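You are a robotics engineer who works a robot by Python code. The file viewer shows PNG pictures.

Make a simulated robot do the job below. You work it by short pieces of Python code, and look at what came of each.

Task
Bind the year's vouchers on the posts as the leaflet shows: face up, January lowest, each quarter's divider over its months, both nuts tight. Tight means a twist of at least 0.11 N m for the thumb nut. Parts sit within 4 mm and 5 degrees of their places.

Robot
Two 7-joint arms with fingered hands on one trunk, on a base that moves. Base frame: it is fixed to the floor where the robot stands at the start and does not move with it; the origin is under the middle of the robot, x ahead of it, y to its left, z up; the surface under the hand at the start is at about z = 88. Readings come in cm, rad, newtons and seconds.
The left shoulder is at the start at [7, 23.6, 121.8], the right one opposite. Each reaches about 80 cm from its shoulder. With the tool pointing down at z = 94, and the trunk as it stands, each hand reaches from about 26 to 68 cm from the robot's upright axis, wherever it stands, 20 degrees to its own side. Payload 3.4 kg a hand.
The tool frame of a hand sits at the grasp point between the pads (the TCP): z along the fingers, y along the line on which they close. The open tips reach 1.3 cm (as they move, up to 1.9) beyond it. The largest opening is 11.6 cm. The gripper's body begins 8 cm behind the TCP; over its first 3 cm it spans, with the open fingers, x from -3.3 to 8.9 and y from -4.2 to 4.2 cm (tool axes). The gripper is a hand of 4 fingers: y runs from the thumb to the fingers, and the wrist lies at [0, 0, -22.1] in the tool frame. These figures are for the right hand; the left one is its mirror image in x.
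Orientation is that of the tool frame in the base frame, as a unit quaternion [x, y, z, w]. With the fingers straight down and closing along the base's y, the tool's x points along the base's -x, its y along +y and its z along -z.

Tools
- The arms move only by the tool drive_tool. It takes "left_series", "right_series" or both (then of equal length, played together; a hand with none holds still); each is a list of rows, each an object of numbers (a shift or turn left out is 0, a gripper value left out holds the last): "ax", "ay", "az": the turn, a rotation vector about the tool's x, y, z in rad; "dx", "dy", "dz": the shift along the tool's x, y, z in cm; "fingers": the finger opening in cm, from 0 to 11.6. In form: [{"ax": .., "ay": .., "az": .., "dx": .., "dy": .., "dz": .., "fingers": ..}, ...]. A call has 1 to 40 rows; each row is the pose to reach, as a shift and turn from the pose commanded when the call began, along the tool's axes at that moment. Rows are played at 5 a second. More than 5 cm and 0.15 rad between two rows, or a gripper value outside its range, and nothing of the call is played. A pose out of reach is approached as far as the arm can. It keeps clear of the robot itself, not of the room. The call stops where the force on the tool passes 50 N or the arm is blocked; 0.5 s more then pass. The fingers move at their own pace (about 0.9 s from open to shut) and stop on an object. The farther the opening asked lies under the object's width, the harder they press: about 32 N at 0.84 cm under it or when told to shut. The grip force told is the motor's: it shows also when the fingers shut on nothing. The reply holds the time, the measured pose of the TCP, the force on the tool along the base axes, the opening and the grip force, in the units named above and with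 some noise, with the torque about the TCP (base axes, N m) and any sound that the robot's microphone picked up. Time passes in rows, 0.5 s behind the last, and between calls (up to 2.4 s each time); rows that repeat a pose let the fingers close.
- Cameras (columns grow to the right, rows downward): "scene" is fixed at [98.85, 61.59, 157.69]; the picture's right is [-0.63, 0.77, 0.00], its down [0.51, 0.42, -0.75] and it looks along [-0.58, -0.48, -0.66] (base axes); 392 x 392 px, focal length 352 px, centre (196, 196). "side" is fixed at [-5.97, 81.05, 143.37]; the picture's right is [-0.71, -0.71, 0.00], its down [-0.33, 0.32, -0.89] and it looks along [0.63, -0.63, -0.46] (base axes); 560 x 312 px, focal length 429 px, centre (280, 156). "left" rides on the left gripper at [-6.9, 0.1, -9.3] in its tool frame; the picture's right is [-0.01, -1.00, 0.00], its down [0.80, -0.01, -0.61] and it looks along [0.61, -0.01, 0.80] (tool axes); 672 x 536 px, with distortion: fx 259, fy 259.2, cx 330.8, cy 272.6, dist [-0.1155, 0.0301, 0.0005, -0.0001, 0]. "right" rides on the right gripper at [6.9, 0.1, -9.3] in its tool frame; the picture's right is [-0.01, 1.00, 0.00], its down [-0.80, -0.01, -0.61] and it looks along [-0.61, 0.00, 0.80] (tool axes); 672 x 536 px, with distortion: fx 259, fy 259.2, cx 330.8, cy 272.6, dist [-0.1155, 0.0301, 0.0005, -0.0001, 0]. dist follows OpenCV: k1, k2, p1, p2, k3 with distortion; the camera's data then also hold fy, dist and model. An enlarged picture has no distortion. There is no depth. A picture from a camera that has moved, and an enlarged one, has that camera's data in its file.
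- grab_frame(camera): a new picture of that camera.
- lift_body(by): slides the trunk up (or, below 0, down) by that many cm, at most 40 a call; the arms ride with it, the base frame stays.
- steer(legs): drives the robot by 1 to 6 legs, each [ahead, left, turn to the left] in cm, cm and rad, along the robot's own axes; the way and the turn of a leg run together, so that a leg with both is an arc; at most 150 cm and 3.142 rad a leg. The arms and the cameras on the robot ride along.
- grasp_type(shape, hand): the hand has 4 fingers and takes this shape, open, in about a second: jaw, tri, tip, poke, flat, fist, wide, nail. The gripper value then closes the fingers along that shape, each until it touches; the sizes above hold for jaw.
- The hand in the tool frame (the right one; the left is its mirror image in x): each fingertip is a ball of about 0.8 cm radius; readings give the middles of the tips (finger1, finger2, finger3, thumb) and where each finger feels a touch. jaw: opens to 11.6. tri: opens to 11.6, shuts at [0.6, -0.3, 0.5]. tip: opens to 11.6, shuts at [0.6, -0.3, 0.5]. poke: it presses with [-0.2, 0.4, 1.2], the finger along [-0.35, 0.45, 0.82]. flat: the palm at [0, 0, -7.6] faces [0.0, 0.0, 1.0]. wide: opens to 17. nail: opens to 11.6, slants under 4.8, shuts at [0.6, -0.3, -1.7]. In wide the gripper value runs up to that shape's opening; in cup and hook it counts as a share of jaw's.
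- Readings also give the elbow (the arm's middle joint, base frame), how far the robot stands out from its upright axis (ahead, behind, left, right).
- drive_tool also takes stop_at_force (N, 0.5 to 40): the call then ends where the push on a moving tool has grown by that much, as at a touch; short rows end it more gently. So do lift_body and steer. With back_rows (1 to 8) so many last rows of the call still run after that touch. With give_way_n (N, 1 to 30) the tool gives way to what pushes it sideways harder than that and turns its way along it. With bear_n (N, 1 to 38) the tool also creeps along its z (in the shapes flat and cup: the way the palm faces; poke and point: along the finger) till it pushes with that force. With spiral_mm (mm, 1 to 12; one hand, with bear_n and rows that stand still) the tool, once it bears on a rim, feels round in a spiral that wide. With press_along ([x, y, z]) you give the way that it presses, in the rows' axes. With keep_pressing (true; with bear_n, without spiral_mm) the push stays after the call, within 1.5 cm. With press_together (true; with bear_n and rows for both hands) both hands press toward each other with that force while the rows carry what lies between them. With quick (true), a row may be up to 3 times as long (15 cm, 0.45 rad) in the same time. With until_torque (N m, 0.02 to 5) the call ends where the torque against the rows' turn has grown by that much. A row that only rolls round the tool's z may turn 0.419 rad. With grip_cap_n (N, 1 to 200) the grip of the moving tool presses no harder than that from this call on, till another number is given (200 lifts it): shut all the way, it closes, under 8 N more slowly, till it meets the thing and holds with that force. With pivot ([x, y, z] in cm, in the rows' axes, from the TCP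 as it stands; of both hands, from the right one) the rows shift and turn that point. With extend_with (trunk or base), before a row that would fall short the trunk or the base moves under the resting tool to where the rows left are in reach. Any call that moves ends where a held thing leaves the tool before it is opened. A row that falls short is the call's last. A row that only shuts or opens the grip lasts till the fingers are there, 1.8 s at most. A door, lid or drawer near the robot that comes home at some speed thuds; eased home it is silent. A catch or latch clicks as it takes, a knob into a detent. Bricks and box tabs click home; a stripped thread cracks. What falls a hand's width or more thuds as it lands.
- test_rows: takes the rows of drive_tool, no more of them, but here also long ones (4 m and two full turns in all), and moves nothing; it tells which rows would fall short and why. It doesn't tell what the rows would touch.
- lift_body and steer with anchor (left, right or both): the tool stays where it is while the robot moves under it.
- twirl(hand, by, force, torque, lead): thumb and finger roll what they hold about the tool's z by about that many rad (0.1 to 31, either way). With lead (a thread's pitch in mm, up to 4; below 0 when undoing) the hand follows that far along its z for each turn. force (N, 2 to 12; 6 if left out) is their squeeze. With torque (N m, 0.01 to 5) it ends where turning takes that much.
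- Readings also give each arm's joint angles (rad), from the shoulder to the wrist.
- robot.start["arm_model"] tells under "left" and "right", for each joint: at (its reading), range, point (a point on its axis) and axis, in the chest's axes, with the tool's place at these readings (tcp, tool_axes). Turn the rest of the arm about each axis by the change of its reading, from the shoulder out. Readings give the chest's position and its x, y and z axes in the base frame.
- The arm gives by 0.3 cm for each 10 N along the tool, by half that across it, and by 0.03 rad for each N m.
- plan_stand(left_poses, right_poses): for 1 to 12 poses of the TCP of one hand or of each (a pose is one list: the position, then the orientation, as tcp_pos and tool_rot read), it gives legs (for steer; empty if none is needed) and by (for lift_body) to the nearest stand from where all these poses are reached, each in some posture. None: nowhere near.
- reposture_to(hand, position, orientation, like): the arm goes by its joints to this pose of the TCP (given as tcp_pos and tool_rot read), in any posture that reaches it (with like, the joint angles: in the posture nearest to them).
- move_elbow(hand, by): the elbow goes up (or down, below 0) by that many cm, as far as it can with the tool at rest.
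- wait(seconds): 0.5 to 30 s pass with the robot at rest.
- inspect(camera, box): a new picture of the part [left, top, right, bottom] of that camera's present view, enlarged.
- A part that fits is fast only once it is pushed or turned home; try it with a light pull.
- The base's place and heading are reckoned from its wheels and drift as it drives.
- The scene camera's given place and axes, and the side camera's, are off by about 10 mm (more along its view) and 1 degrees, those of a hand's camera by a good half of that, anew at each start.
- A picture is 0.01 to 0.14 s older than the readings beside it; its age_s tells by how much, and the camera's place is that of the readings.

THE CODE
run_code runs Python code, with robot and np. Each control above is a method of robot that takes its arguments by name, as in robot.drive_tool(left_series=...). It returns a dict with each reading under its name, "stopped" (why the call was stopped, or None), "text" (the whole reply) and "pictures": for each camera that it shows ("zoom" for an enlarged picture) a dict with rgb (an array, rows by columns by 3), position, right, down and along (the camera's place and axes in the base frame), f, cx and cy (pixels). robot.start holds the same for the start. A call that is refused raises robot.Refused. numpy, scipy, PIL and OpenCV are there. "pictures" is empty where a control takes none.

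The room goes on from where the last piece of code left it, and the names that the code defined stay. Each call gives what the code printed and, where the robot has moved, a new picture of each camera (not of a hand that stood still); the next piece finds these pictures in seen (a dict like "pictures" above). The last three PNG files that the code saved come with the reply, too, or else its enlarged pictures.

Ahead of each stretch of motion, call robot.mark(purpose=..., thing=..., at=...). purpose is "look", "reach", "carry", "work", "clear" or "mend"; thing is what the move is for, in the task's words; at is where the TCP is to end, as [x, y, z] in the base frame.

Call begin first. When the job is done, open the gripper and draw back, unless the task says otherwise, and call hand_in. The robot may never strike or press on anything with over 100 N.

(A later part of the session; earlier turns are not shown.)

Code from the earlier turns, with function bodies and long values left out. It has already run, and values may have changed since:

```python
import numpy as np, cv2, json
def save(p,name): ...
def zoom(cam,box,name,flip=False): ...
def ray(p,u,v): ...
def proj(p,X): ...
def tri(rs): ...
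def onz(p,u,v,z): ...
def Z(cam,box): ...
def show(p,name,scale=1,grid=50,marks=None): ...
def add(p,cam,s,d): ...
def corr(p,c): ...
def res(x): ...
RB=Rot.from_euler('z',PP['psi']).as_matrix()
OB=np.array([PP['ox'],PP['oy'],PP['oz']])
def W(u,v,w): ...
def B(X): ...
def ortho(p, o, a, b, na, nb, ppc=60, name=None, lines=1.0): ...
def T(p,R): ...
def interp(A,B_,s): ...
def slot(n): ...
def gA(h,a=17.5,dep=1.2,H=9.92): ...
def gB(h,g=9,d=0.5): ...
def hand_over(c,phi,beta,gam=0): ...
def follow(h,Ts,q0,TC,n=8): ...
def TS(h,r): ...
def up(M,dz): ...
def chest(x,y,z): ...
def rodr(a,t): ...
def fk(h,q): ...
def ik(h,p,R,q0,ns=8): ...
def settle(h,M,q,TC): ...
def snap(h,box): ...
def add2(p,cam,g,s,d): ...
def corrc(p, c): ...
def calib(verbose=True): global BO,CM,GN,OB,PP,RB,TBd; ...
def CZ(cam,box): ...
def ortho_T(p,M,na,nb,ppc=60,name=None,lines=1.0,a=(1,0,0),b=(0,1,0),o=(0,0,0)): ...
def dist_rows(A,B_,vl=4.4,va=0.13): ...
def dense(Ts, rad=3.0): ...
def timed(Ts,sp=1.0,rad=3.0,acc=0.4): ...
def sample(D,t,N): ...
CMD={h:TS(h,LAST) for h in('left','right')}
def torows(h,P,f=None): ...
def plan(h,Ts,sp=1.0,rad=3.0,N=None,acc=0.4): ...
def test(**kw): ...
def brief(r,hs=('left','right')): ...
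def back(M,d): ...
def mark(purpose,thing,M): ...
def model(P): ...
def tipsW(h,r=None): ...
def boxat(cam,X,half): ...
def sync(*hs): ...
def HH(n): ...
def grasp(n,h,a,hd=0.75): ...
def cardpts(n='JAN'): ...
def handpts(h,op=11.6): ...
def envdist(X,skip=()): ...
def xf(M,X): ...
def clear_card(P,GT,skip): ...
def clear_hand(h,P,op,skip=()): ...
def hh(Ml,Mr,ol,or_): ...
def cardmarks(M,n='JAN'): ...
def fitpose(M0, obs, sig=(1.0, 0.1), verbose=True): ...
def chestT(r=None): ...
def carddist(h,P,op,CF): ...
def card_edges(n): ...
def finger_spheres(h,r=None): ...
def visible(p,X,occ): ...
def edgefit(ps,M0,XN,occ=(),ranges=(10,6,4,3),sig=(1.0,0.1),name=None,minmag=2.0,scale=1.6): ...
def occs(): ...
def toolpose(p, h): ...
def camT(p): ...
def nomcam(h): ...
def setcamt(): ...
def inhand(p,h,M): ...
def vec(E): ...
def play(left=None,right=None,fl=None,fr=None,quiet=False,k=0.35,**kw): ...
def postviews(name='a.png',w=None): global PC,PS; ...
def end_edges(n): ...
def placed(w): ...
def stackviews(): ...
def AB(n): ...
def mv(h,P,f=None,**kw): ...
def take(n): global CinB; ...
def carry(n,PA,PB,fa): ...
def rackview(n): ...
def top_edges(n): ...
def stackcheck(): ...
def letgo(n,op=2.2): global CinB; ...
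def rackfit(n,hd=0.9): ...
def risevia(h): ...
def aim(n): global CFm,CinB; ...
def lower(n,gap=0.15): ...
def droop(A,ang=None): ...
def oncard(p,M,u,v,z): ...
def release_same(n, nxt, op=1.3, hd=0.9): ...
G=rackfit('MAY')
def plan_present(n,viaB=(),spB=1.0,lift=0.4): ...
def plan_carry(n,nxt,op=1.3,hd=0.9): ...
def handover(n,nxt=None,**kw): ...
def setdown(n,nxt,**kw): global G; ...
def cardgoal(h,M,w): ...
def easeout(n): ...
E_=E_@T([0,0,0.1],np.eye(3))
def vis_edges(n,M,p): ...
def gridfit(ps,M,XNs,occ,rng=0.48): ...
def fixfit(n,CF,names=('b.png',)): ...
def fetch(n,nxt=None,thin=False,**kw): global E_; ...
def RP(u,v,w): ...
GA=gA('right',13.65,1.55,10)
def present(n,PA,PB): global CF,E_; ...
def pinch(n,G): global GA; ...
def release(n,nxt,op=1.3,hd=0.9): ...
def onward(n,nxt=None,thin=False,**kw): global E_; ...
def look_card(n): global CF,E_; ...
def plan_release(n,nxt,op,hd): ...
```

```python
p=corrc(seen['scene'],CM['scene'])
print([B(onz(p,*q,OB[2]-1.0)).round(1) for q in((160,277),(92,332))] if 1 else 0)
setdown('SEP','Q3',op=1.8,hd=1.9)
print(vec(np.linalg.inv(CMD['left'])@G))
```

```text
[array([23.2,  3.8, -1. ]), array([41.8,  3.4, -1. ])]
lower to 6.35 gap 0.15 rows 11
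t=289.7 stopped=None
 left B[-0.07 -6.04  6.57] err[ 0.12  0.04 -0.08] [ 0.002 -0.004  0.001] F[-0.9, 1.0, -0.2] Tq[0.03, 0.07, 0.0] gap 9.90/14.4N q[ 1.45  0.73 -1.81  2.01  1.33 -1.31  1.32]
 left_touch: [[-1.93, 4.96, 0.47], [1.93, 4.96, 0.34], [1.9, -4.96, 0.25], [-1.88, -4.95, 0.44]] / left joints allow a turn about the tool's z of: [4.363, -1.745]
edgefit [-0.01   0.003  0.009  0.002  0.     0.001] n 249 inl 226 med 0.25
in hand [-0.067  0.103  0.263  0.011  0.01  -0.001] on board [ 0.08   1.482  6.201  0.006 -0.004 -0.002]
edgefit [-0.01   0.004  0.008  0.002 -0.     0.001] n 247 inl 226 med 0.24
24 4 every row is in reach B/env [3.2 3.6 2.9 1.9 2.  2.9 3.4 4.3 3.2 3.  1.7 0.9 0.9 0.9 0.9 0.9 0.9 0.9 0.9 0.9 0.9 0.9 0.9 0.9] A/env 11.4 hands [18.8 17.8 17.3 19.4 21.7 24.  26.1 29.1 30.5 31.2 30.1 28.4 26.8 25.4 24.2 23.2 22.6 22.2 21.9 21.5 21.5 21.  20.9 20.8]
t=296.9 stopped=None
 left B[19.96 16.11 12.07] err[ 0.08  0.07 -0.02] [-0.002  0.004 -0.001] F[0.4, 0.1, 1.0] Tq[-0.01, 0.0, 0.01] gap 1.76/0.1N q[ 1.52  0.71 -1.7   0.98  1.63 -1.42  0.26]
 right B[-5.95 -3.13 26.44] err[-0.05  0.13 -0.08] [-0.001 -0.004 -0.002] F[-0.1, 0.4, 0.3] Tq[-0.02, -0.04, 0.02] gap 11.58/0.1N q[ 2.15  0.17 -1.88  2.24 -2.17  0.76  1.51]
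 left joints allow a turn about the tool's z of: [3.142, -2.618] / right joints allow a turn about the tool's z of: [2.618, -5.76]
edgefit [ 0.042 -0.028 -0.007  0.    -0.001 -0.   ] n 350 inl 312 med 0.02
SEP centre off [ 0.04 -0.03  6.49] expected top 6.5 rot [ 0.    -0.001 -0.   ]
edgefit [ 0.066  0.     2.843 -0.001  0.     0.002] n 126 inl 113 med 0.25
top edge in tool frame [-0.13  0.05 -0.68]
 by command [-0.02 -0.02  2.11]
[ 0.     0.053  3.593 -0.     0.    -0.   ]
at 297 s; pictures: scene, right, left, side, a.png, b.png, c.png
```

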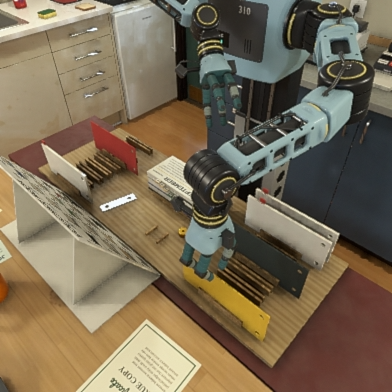

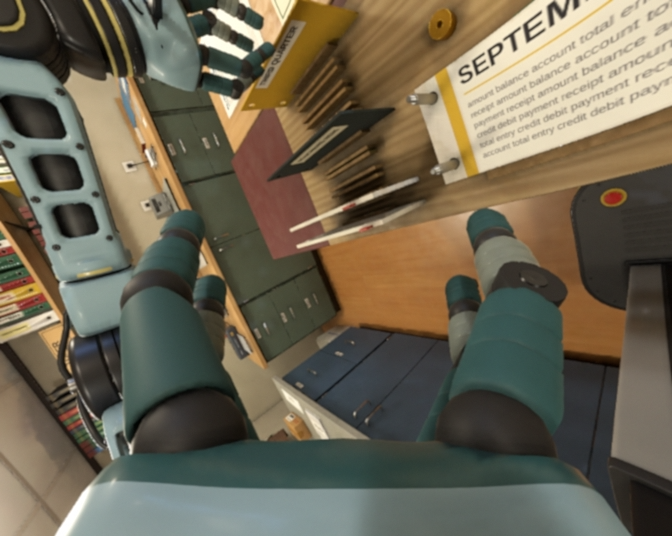

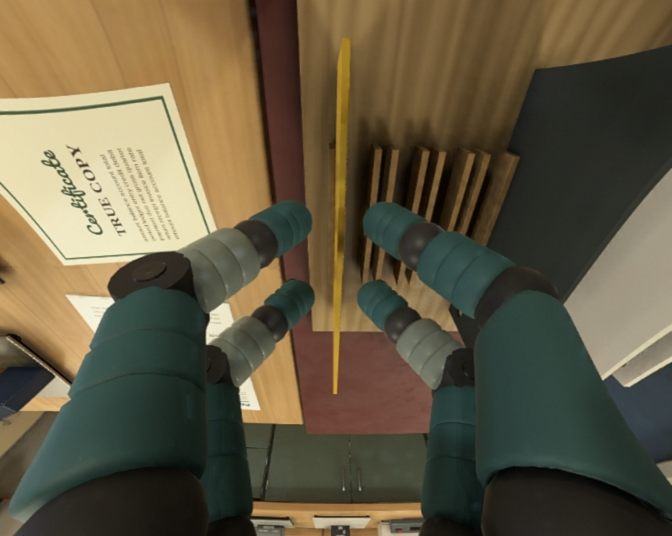

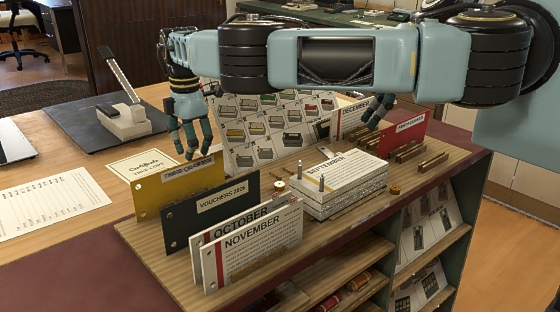

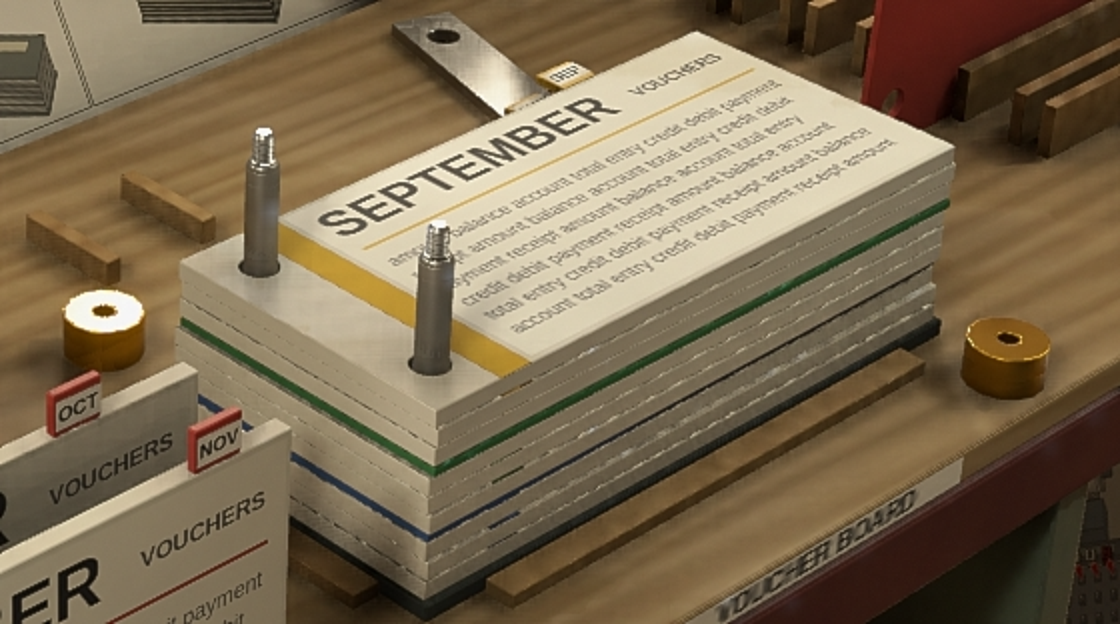

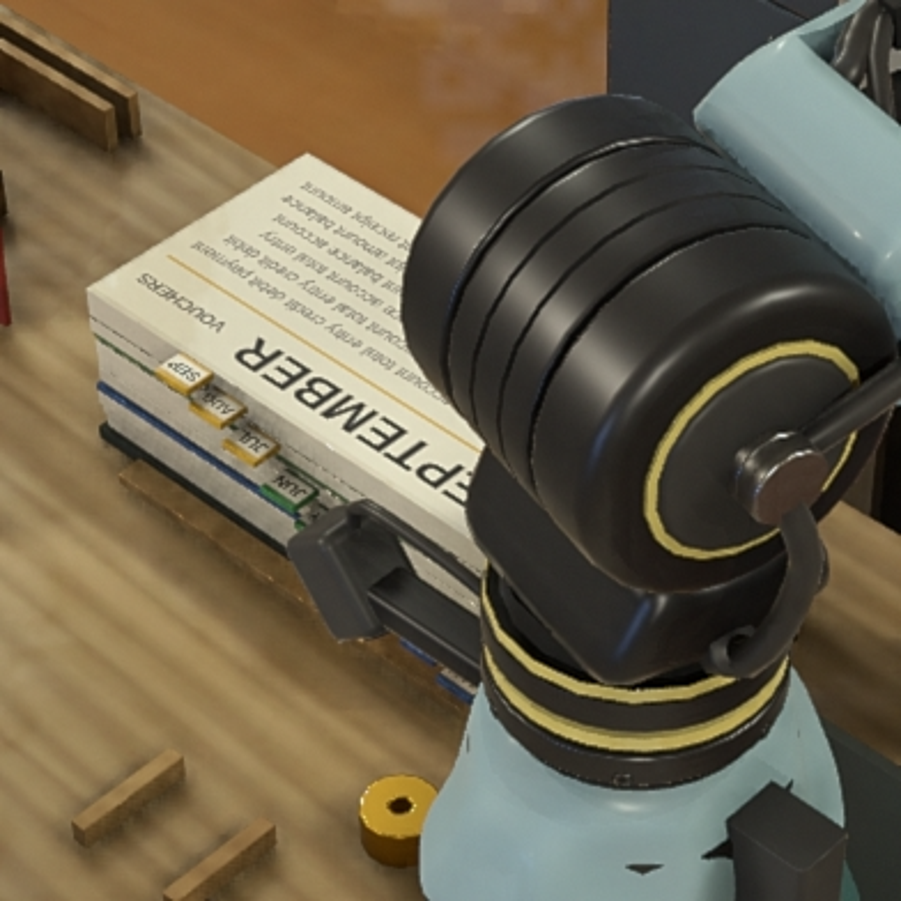

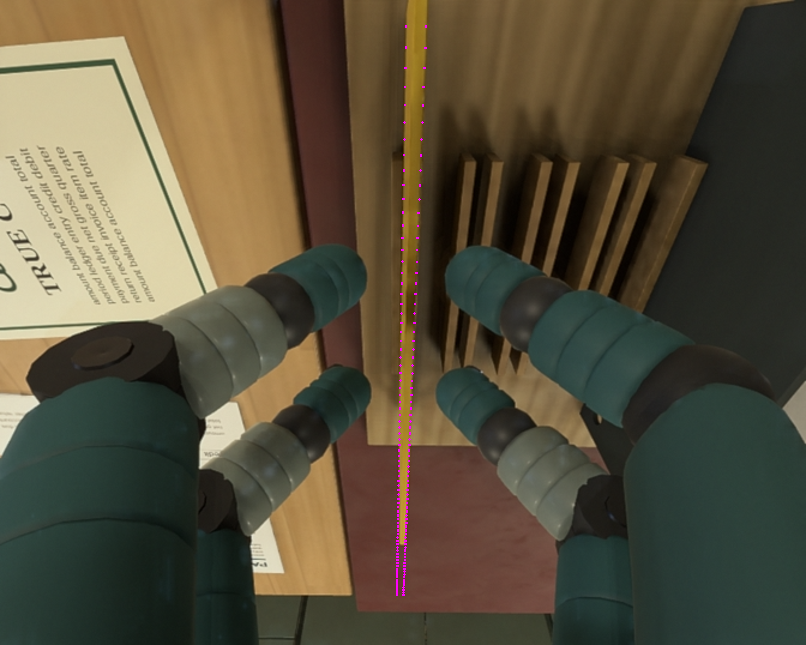

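```python
print(test(left=[up(G,z) for z in (0,4,8,12,14.5)]))
pinch('Q3',G);easeout('Q3')
```

```text
every row is in reach
left fingertips at the last pose, as now bent (base frame): [[67.7, 34.9, 111.9], [68.0, 38.7, 111.9], [64.5, 39.0, 111.9], [64.3, 35.2, 111.9]]
t=300.5 stopped=None
 left B[19.96 15.97  8.46] err[-0.05 -0.04 -0.  ] [-0.001  0.003 -0.001] F[-2.0, 0.5, -0.7] Tq[0.0, 0.04, 0.0] gap 0.01/32.1N q[ 1.44  0.68 -1.69  0.92  1.61 -1.35  0.24]
 left_touch: [[-1.88, 0.21, 0.35], [1.92, 0.15, 0.34], [1.85, -0.03, 0.42], [-1.94, -0.1, 0.41]] / left joints allow a turn about the tool's z of: [3.142, -2.793]
grip in card [  3.475 -14.443  -0.113]
t=302.2 stopped=None
 left B[20.02 15.89 11.2 ] err[ 0.03 -0.11 -0.06] [-0.002  0.001 -0.001] F[-0.1, -0.4, -0.7] Tq[0.04, 0.0, 0.0] gap 0.01/32.1N q[ 1.49  0.7  -1.67  0.96  1.61 -1.41  0.26]
 left_touch: [[-1.89, 0.2, 0.41], [1.88, 0.23, 0.4], [1.96, -0.05, 0.38], [-1.89, -0.15, 0.44]] / left joints allow a turn about the tool's z of: [3.142, -2.618]
at 302 s; pictures: scene, left, side, c.png
```

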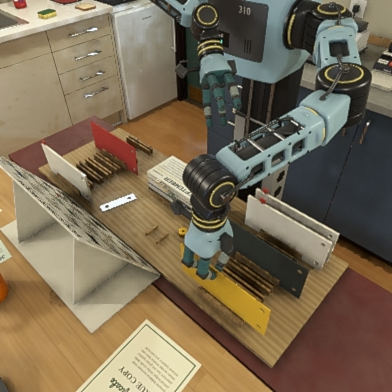

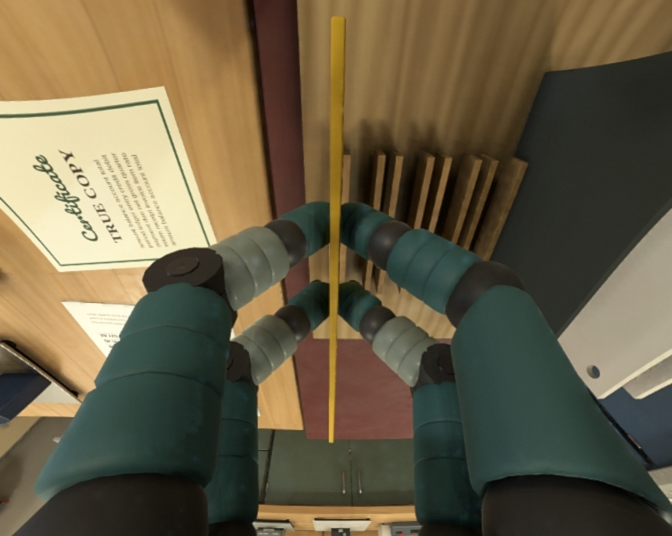

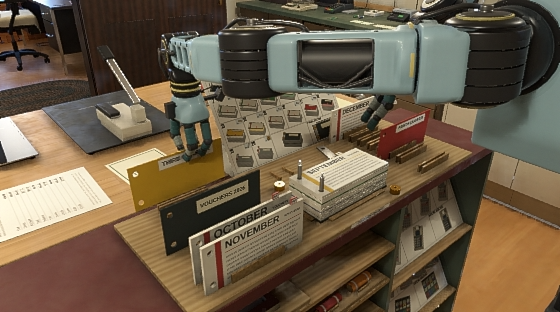

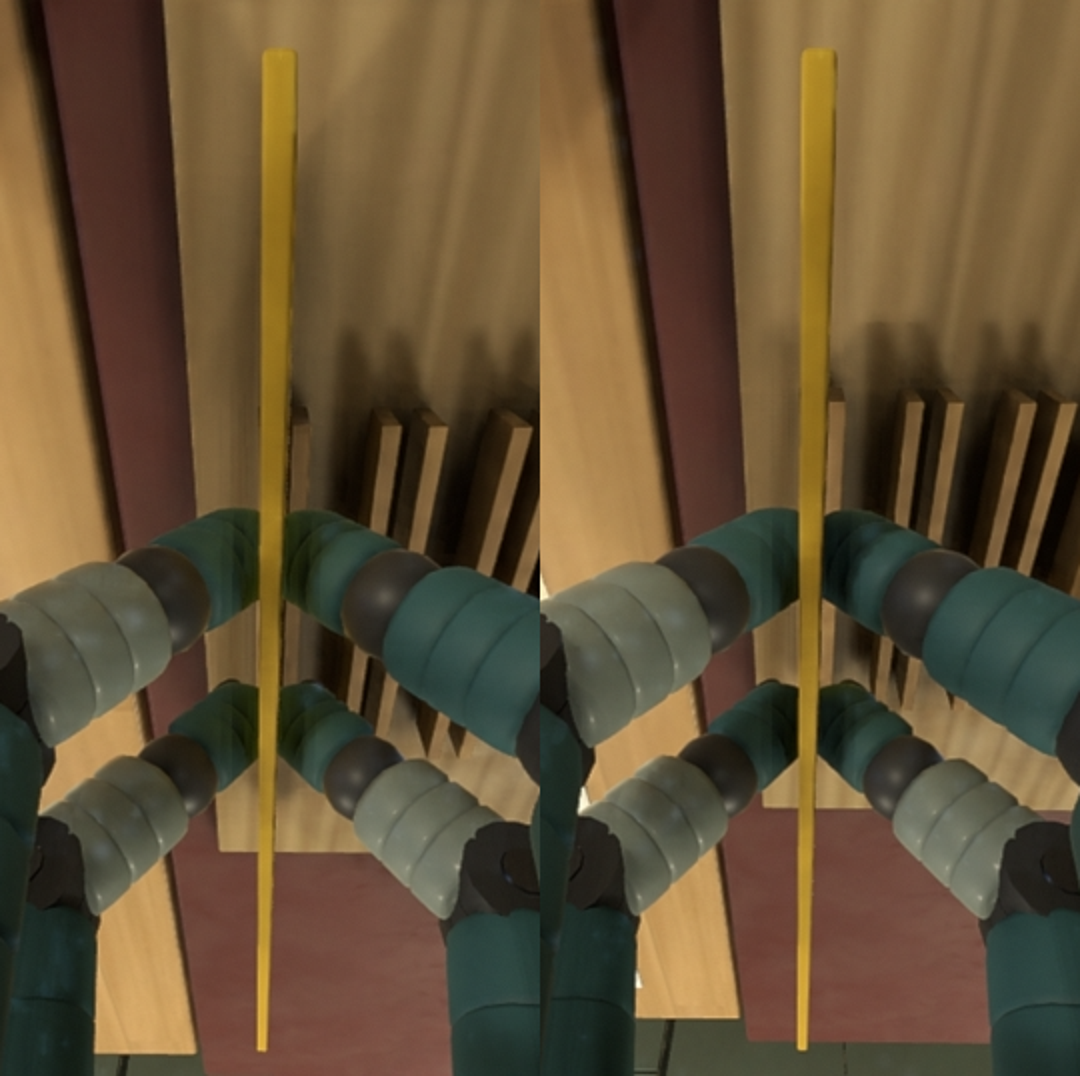

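```python
PA,PB=plan_present('Q3',risevia('right'));print('max u of card',max(((xf(M@np.linalg.inv(GA),cardpts())-OB)@RB)[:,0].max() for M in PA));present('Q3',PA,PB)
```

```text
17 card/env, B/env, B/card, hands [3.3 6.8 1.5 1.1] every row is in reach
max u of card 20.035536572681785
t=306.1 stopped=None
 left B[ 4.1   0.06 23.58] err[-0.17 -0.02  0.04] [ 0.001  0.001 -0.005] F[0.6, -0.1, -1.4] Tq[0.02, -0.01, 0.03] gap 0.01/31.8N q[ 1.55  0.98 -1.55  1.56  2.3  -1.56  1.57]
 right B[-3.7   0.19 22.69] err[-0.01  0.01 -0.09] [ 0.005  0.003 -0.   ] F[0.0, 0.5, 0.2] Tq[0.01, 0.02, 0.0] gap 11.58/0.1N q[ 2.05  0.03 -1.94  2.05 -2.22  0.71  1.5 ]
 left_touch: [[-1.9, 0.23, 0.36], [1.95, 0.25, 0.4], [1.92, -0.06, 0.36], [-1.92, -0.08, 0.38]] / left joints allow a turn about the tool's z of: [4.712, -1.571] / right joints allow a turn about the tool's z of: [2.618, -1.745]
[95, 61, 182, 64, 65, 143, 182, 102, 182]
edgefit [ 0.    -0.001  0.     0.     0.     0.   ] n 191 inl 181 med 0.24
move in [-0.355  0.404  1.965 -0.012  0.    -0.003]
at 306 s; pictures: scene, right, left, side, a.png
```

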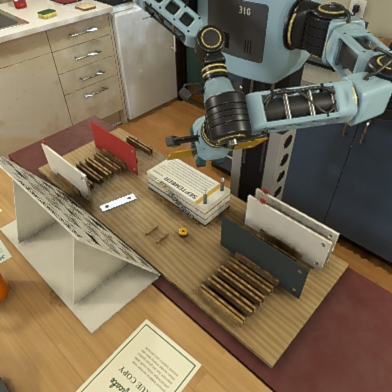

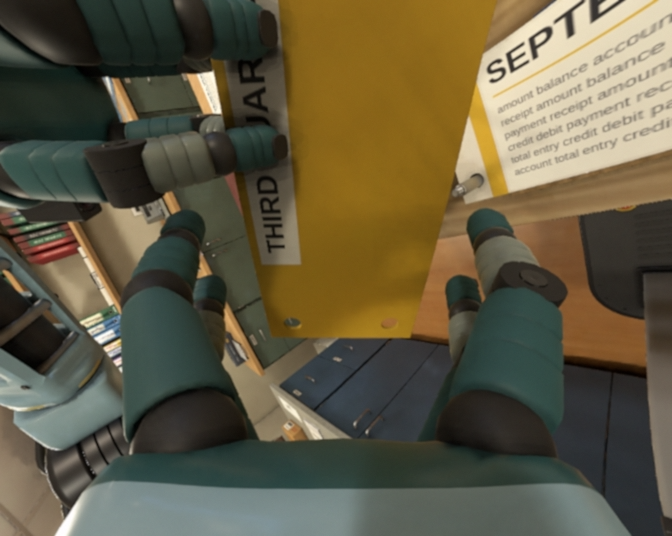

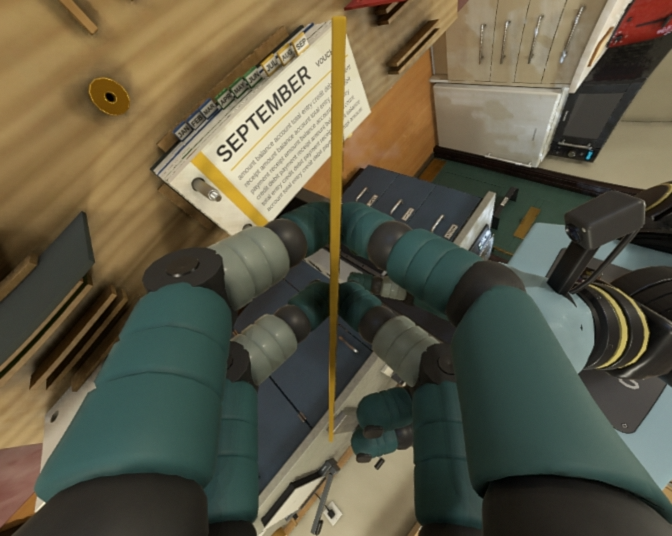

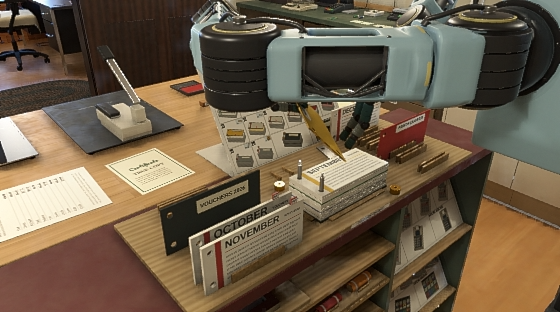

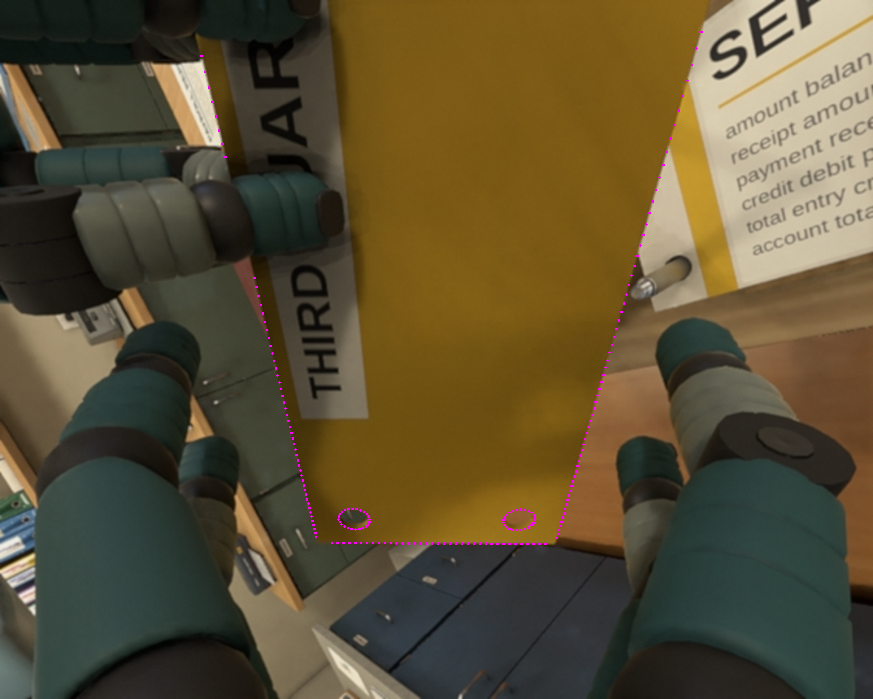

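```python
E_=E_@T([0,0,0.05],np.eye(3));handover('Q3')
```

```text
t=308.3 stopped=None
 right B[-3.36  1.42 20.99] err[ 0.    0.06 -0.07] [-0.004  0.    -0.003] F[1.0, 0.9, 0.6] Tq[-0.02, -0.01, 0.01] gap 9.97/14.0N q[ 2.01 -0.02 -1.96  1.99 -2.24  0.71  1.49]
 left_touch: [[-2.05, 0.24, 0.38], [1.89, 0.21, 0.39], [1.95, -0.05, 0.33], [-1.99, -0.04, 0.37]] / right_touch: [[1.9, 5.0, 0.44], [-1.88, 4.96, 0.41], [-1.88, -5.03, 0.35], [1.84, -4.93, 0.29]] / right joints allow a turn about the tool's z of: [2.618, -1.396]
[[1.9, 5.0, 0.44], [-1.88, 4.96, 0.41], [-1.88, -5.03, 0.35], [1.84, -4.93, 0.29]]
edgefit [ 0.005  0.004 -0.021  0.001  0.002  0.001] n 165 inl 141 med 0.22
in hand [-0.004 -0.009  0.126 -0.002 -0.001 -0.001]
None 2.41 [[1.95, 4.98, 0.41], [-1.9, 4.98, 0.41], [-1.89, -5.01, 0.3], [1.81, -5.0, 0.31]] [-0.8, -0.7, -0.1]
edgefit [-0.013  0.009  0.04   0.006 -0.    -0.001] n 166 inl 142 med 0.2
in hand after letting go [-0.013  0.009  0.131 -0.001 -0.007  0.   ]
17 card/env 1.7 B/env 3.7 A/env 10.7 A/card [ 0.6  1.2  3.   4.   4.7  5.5  6.1  6.4  6.6  6.8  6.9  7.4  8.4  9.5 10.8 12.8 13.7] hands 1.4
every row is in reach
t=313.7 stopped=None
 left B[ 6.39  3.48 28.01] err[-0.   -0.03  0.05] [ 0.001  0.    -0.002] F[0.4, -0.4, -0.4] Tq[-0.01, 0.01, 0.02] gap 2.18/0.1N q[ 1.61  0.95 -1.51  1.39  2.33 -1.74  1.54]
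 right B[-0.11 -6.4  12.08] err[-0.12 -0.19 -0.03] [-0.006 -0.003  0.002] F[-0.1, 0.0, -0.5] Tq[-0.02, 0.03, 0.04] gap 9.96/13.7N q[ 1.78 -0.18 -1.97  1.38 -1.27  1.2   1.46]
 right_touch: [[1.91, 4.98, 0.35], [-1.93, 4.99, 0.4], [-1.9, -5.04, 0.28], [1.78, -5.04, 0.38]] / left joints allow a turn about the tool's z of: [4.712, -1.571] / right joints allow a turn about the tool's z of: [1.571, -4.363]
edgefit [ 0.009 -0.053  0.065  0.007 -0.008 -0.002] n 190 inl 166 med 0.25
in hand [ 0.04   0.019  0.121  0.007 -0.014  0.003]
by hand camera [-0.195  1.298 11.966  0.004 -0.009 -0.   ] by command [-0.038  1.381 12.014  0.005 -0.01  -0.002]
gridfit [ 0.12  -0.135  0.   ] score 1.478 single best [np.float64(0.759), np.float64(0.721)] median 0.726
holes in board frame [[-3.297, -0.292, 11.953], [3.302, -0.299, 12.013]] rot [ 0.005 -0.009 -0.001]
at 314 s; pictures: scene, right, left, side, a.png, b.png
```

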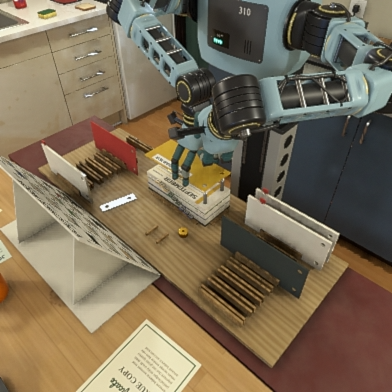

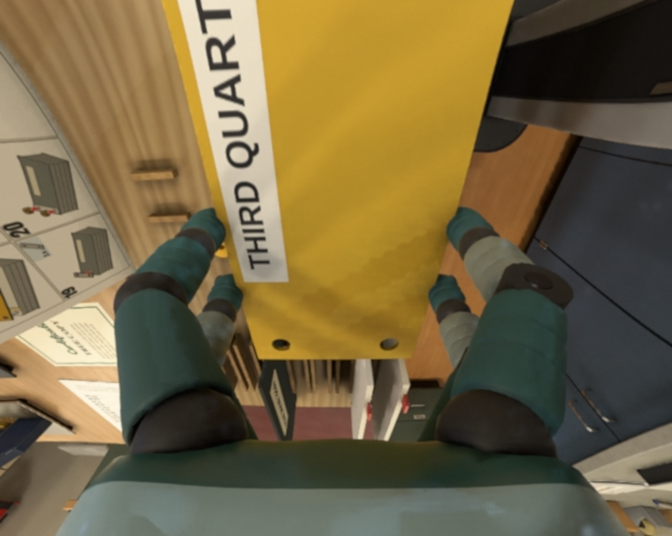

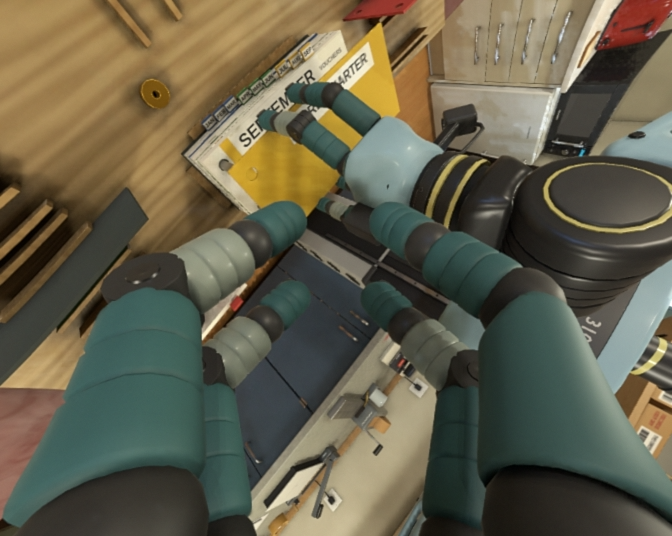

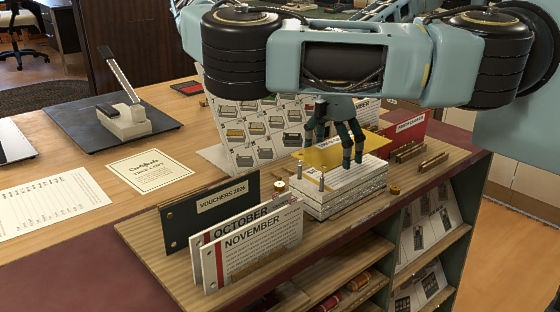

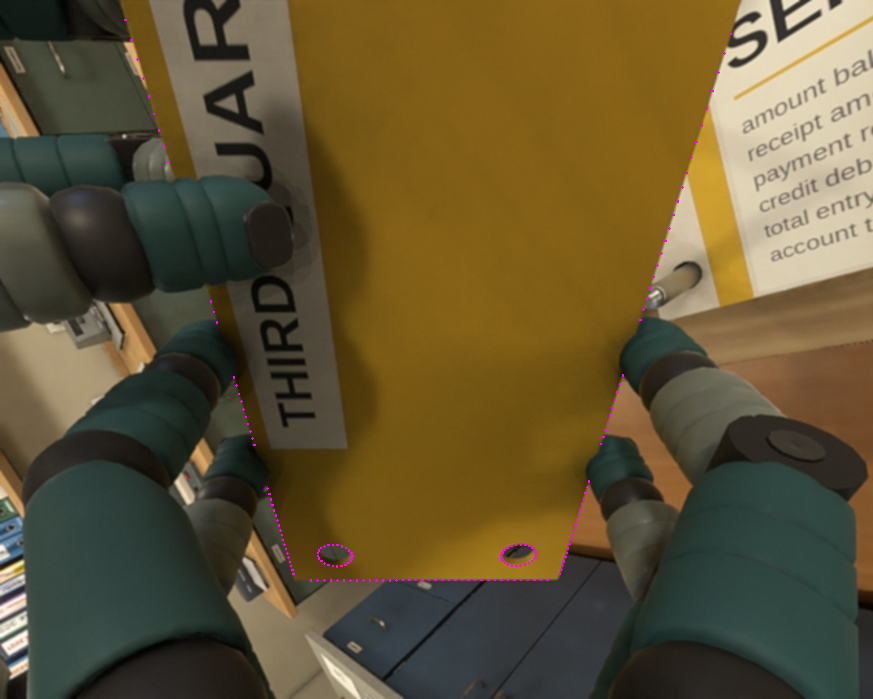

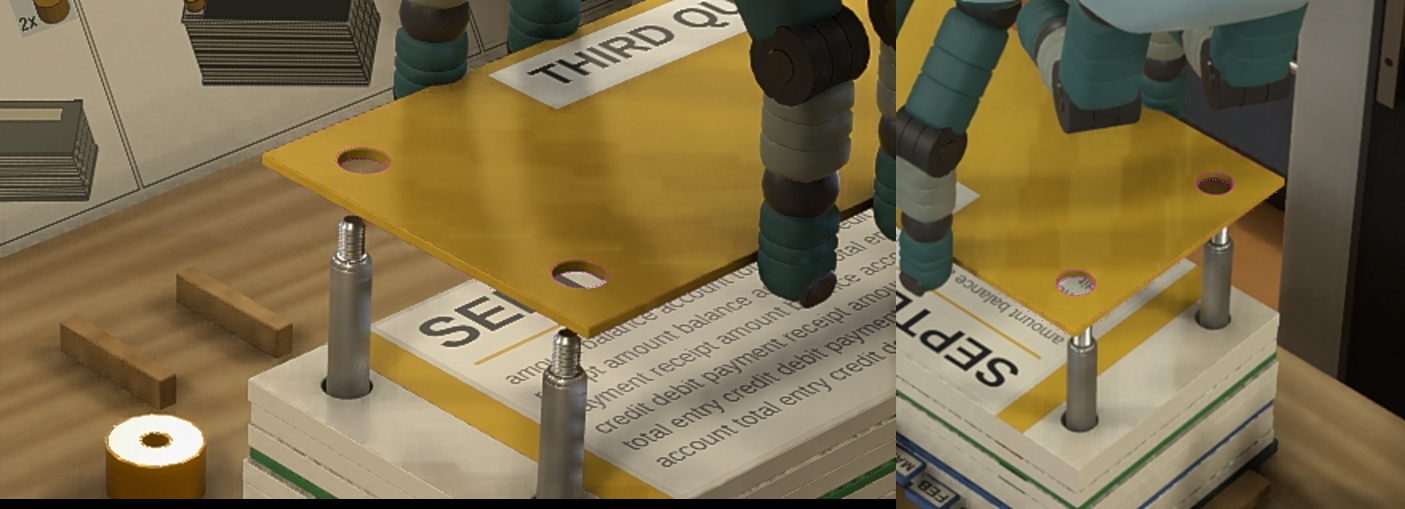

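```python
setdown('Q3','OCT',op=1.2,hd=0.95)
print(vec(np.linalg.inv(CMD['left'])@G))
```

```text
lower to 7.03 gap 0.38 rows 10
t=316.3 stopped=None
 right B[ 0.02 -6.07  7.26] err[ 0.07 -0.03  0.09] [-0.001 -0.001 -0.003] F[-0.2, 0.8, 0.5] Tq[0.01, -0.01, -0.03] gap 9.95/14.3N q[ 1.68 -0.23 -2.04  1.29 -1.31  1.14  1.44]
 right_touch: [[1.93, 5.0, 0.37], [-1.94, 4.95, 0.32], [-1.93, -4.98, 0.37], [1.8, -4.95, 0.4]] / right joints allow a turn about the tool's z of: [1.571, -4.363]
edgefit [-0.012  0.005  0.061  0.008 -0.     0.001] n 176 inl 160 med 0.24
in hand [ 0.035  0.025  0.124  0.008 -0.022  0.002] on board [-0.132  1.546  7.088  0.007 -0.     0.001]
edgefit [-0.012  0.009  0.059  0.008 -0.001  0.001] n 175 inl 162 med 0.23
17 B/env 3.0 A/env 0.5 hands 3.4 every row is in reach
t=320.3 stopped=None
 left B[-3.2  16.03 12.09] err[ 0.   -0.02  0.05] [-0.001 -0.004  0.006] F[-0.4, -1.1, 1.0] Tq[0.01, -0.04, -0.01] gap 1.21/0.1N q[ 1.45  1.52 -1.66  2.2   1.44 -1.4   0.7 ]
 right B[-5.97 -3.27 26.54] err[-0.07 -0.02  0.02] [-0.002  0.    -0.001] F[0.7, -1.4, 0.3] Tq[-0.03, 0.02, 0.0] gap 11.50/0.0N q[ 2.16  0.18 -1.89  2.24 -2.16  0.74  1.5 ]
 left joints allow a turn about the tool's z of: [3.665, -2.269] / right joints allow a turn about the tool's z of: [2.618, -5.585]
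edgefit [ 0.131  0.058 -0.169 -0.009  0.007 -0.002] n 312 inl 257 med 0.31
Q3 centre off [0.11 0.06 6.73] expected top 6.8 rot [-0.009  0.007 -0.002]
edgefit [-0.022  0.     0.027  0.     0.    -0.   ] n 148 inl 148 med 0.25
top edge in tool frame [0.11 0.04 2.09]
 by command [ 0.01 -0.    2.09]
[ 0.     0.038  2.618  0.    -0.    -0.   ]
at 320 s; pictures: scene, right, left, side, a.png, b.png, c.png
```

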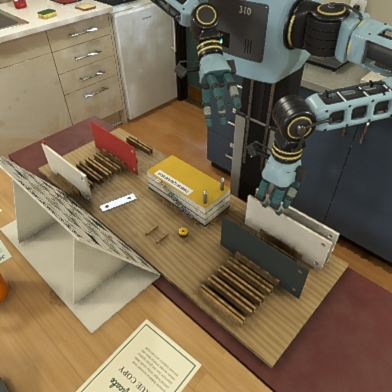

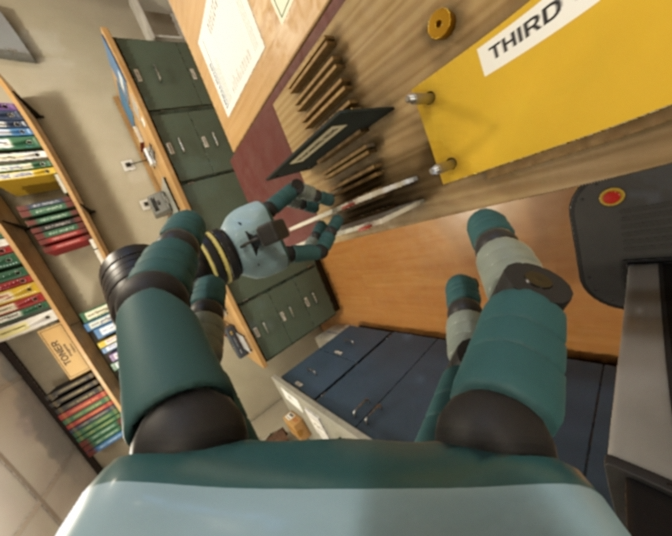

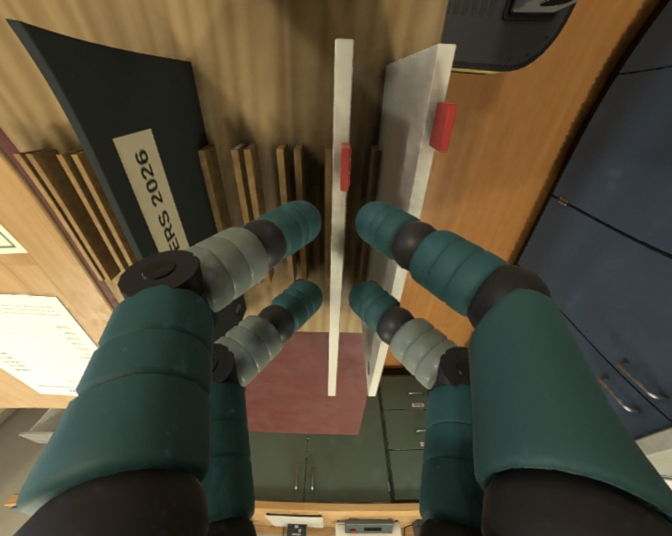

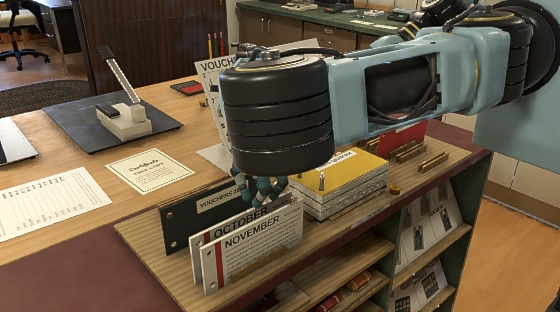

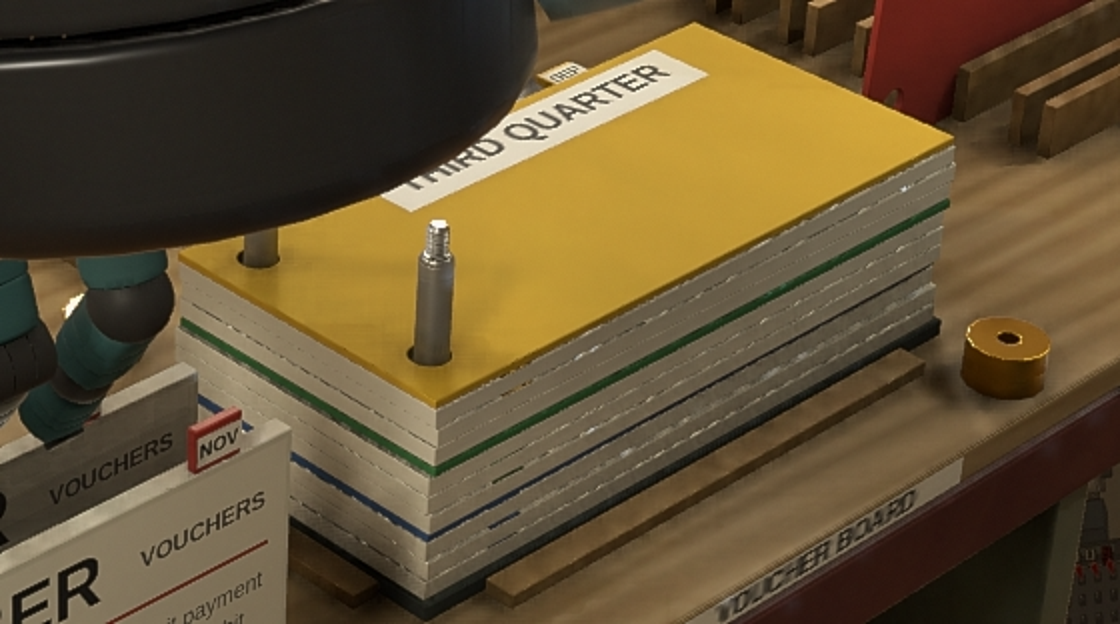

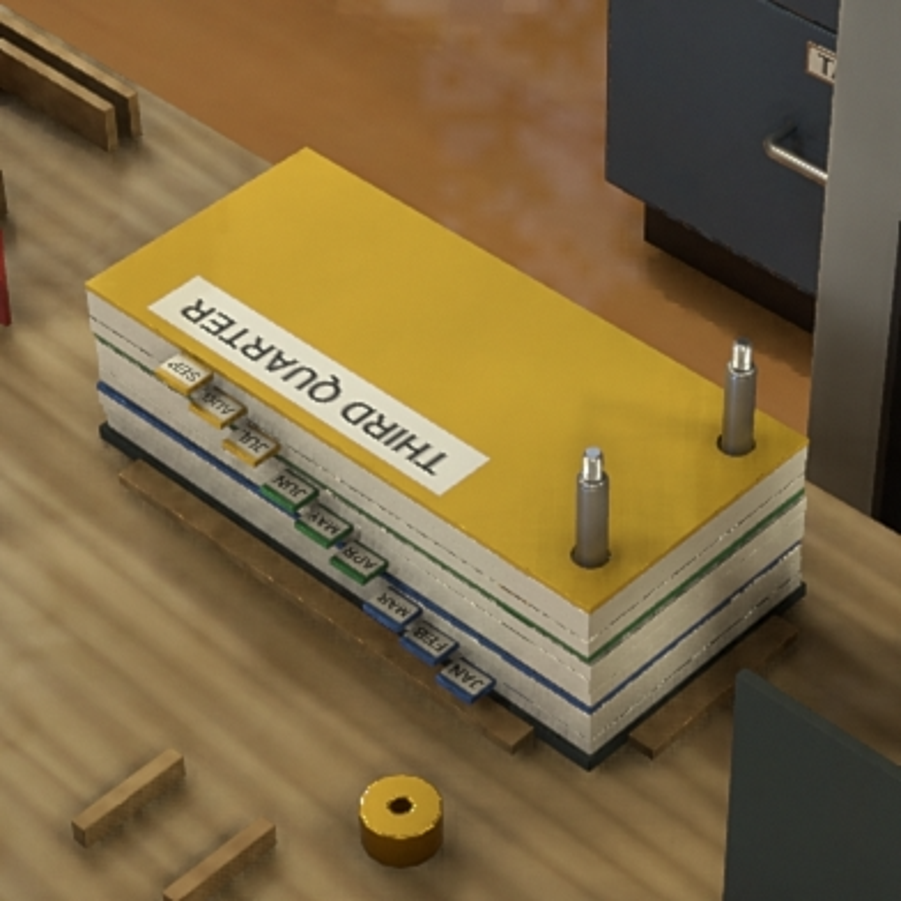

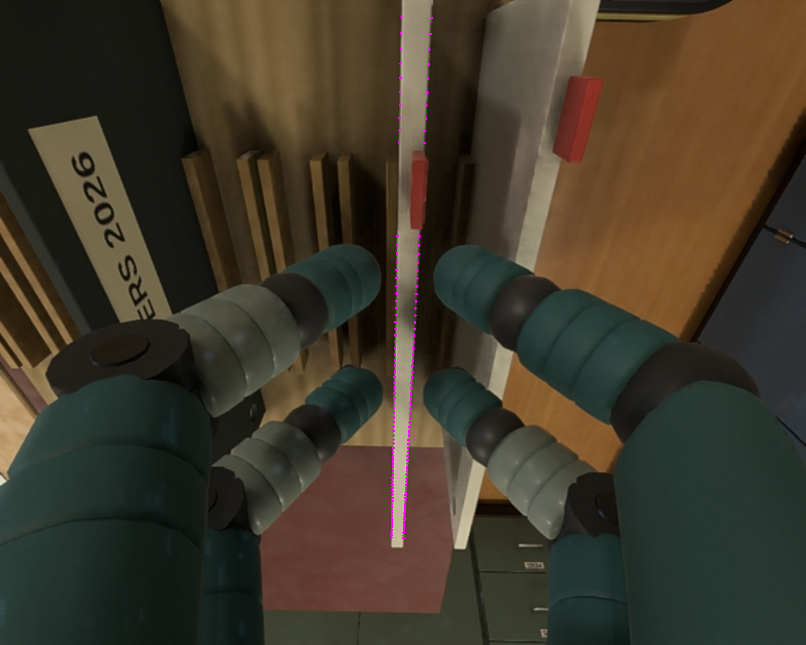

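```python
pinch('OCT',G);onward('OCT')
```

```text
t=323.2 stopped=None
 left B[-3.21 16.03  9.27] err[-0.04  0.   -0.12] [-0.001 -0.002  0.001] F[-0.7, 0.0, 0.0] Tq[0.01, -0.03, -0.08] gap 0.25/31.8N q[ 1.4   1.5  -1.7   2.17  1.38 -1.33  0.7 ]
 left_touch: [[-1.85, 0.27, 0.37], [1.91, 0.29, 0.39], [1.89, -0.3, 0.42], [-1.8, -0.3, 0.41]] / left joints allow a turn about the tool's z of: [3.665, -2.269]
grip in card [  4.365 -14.417  -0.018]
18 card/env, B/env, B/card, hands [1.8 6.8 1.5 1. ] every row is in reach
t=327.3 stopped=None
 left B[ 4.67  0.49 24.18] err[ 0.1  -0.11 -0.02] [-0.    -0.002 -0.001] F[0.0, -0.1, -0.2] Tq[0.01, -0.06, 0.01] gap 0.27/31.6N q[ 1.54  0.98 -1.52  1.53  2.3  -1.6   1.57]
 right B[-3.53  0.12 22.82] err[ 0.16 -0.05  0.02] [0.    0.004 0.002] F[0.4, -0.2, 0.2] Tq[-0.01, -0.02, 0.02] gap 11.50/0.0N q[ 2.07  0.04 -1.95  2.05 -2.22  0.7   1.49]
 left_touch: [[-1.87, 0.39, 0.39], [1.93, 0.39, 0.39], [1.96, -0.22, 0.37], [-1.83, -0.2, 0.38]] / left joints allow a turn about the tool's z of: [4.712, -1.571] / right joints allow a turn about the tool's z of: [2.618, -1.745]
[156, 86, 108, 80, 116, 115, 154, 156, 156]
edgefit [ 0.    -0.003  0.    -0.001  0.001  0.   ] n 190 inl 159 med 0.25
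move in [-0.619 -0.137  2.677 -0.001 -0.021 -0.034]
t=329.8 stopped=None
 right B[-3.23  2.15 20.9 ] err[-0.15 -0.04 -0.14] [-0.001  0.007 -0.004] F[-3.7, -3.5, -0.4] Tq[0.01, 0.07, -0.11] gap 10.29/14.1N q[ 2.02 -0.04 -1.98  1.96 -2.25  0.66  1.48]
 left_touch: [[-1.97, 0.29, 0.44], [1.93, 0.4, 0.49], [1.89, -0.17, 0.29], [-1.92, -0.34, 0.34]] / right_touch: [[1.84, 5.46, 0.09], [-1.8, 5.31, 0.21], [-1.91, -4.73, 0.17], [1.85, -4.57, 0.1]] / right joints allow a turn about the tool's z of: [2.793, -1.222]
[[1.84, 5.46, 0.09], [-1.8, 5.31, 0.21], [-1.91, -4.73, 0.17], [1.85, -4.57, 0.1]]
edgefit [-0.254 -0.436 -0.073 -0.033 -0.046 -0.014] n 244 inl 219 med 0.25
in hand [ 0.431  0.364 -0.079  0.046  0.033  0.014]
Traceback (most recent call last):
  File "code108", line 1, in <module>
    pinch('OCT',G);onward('OCT')
                   ~~~~~~^^^^^^^
  File "code95", line 6, in onward
    handover(n,nxt,**kw)
    ~~~~~~~~^^^^^^^^^^^^
  File "code67", line 11, in handover
    take(n);letgo(n)
    ~~~~^^^
  File "code40", line 12, in take
    assert not r['stopped'] and len(tc)==4 and all(t is not None and abs(abs(t[1])-HH(n)/2)<0.4 for t in tc)
           ^^^^^^^^^^^^^^^^^^^^^^^^^^^^^^^^^^^^^^^^^^^^^^^^^^^^^^^^^^^^^^^^^^^^^^^^^^^^^^^^^^^^^^^^^^^^^^^^^
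AssertionError
at 330 s; pictures: scene, right, left, side, a.png
```

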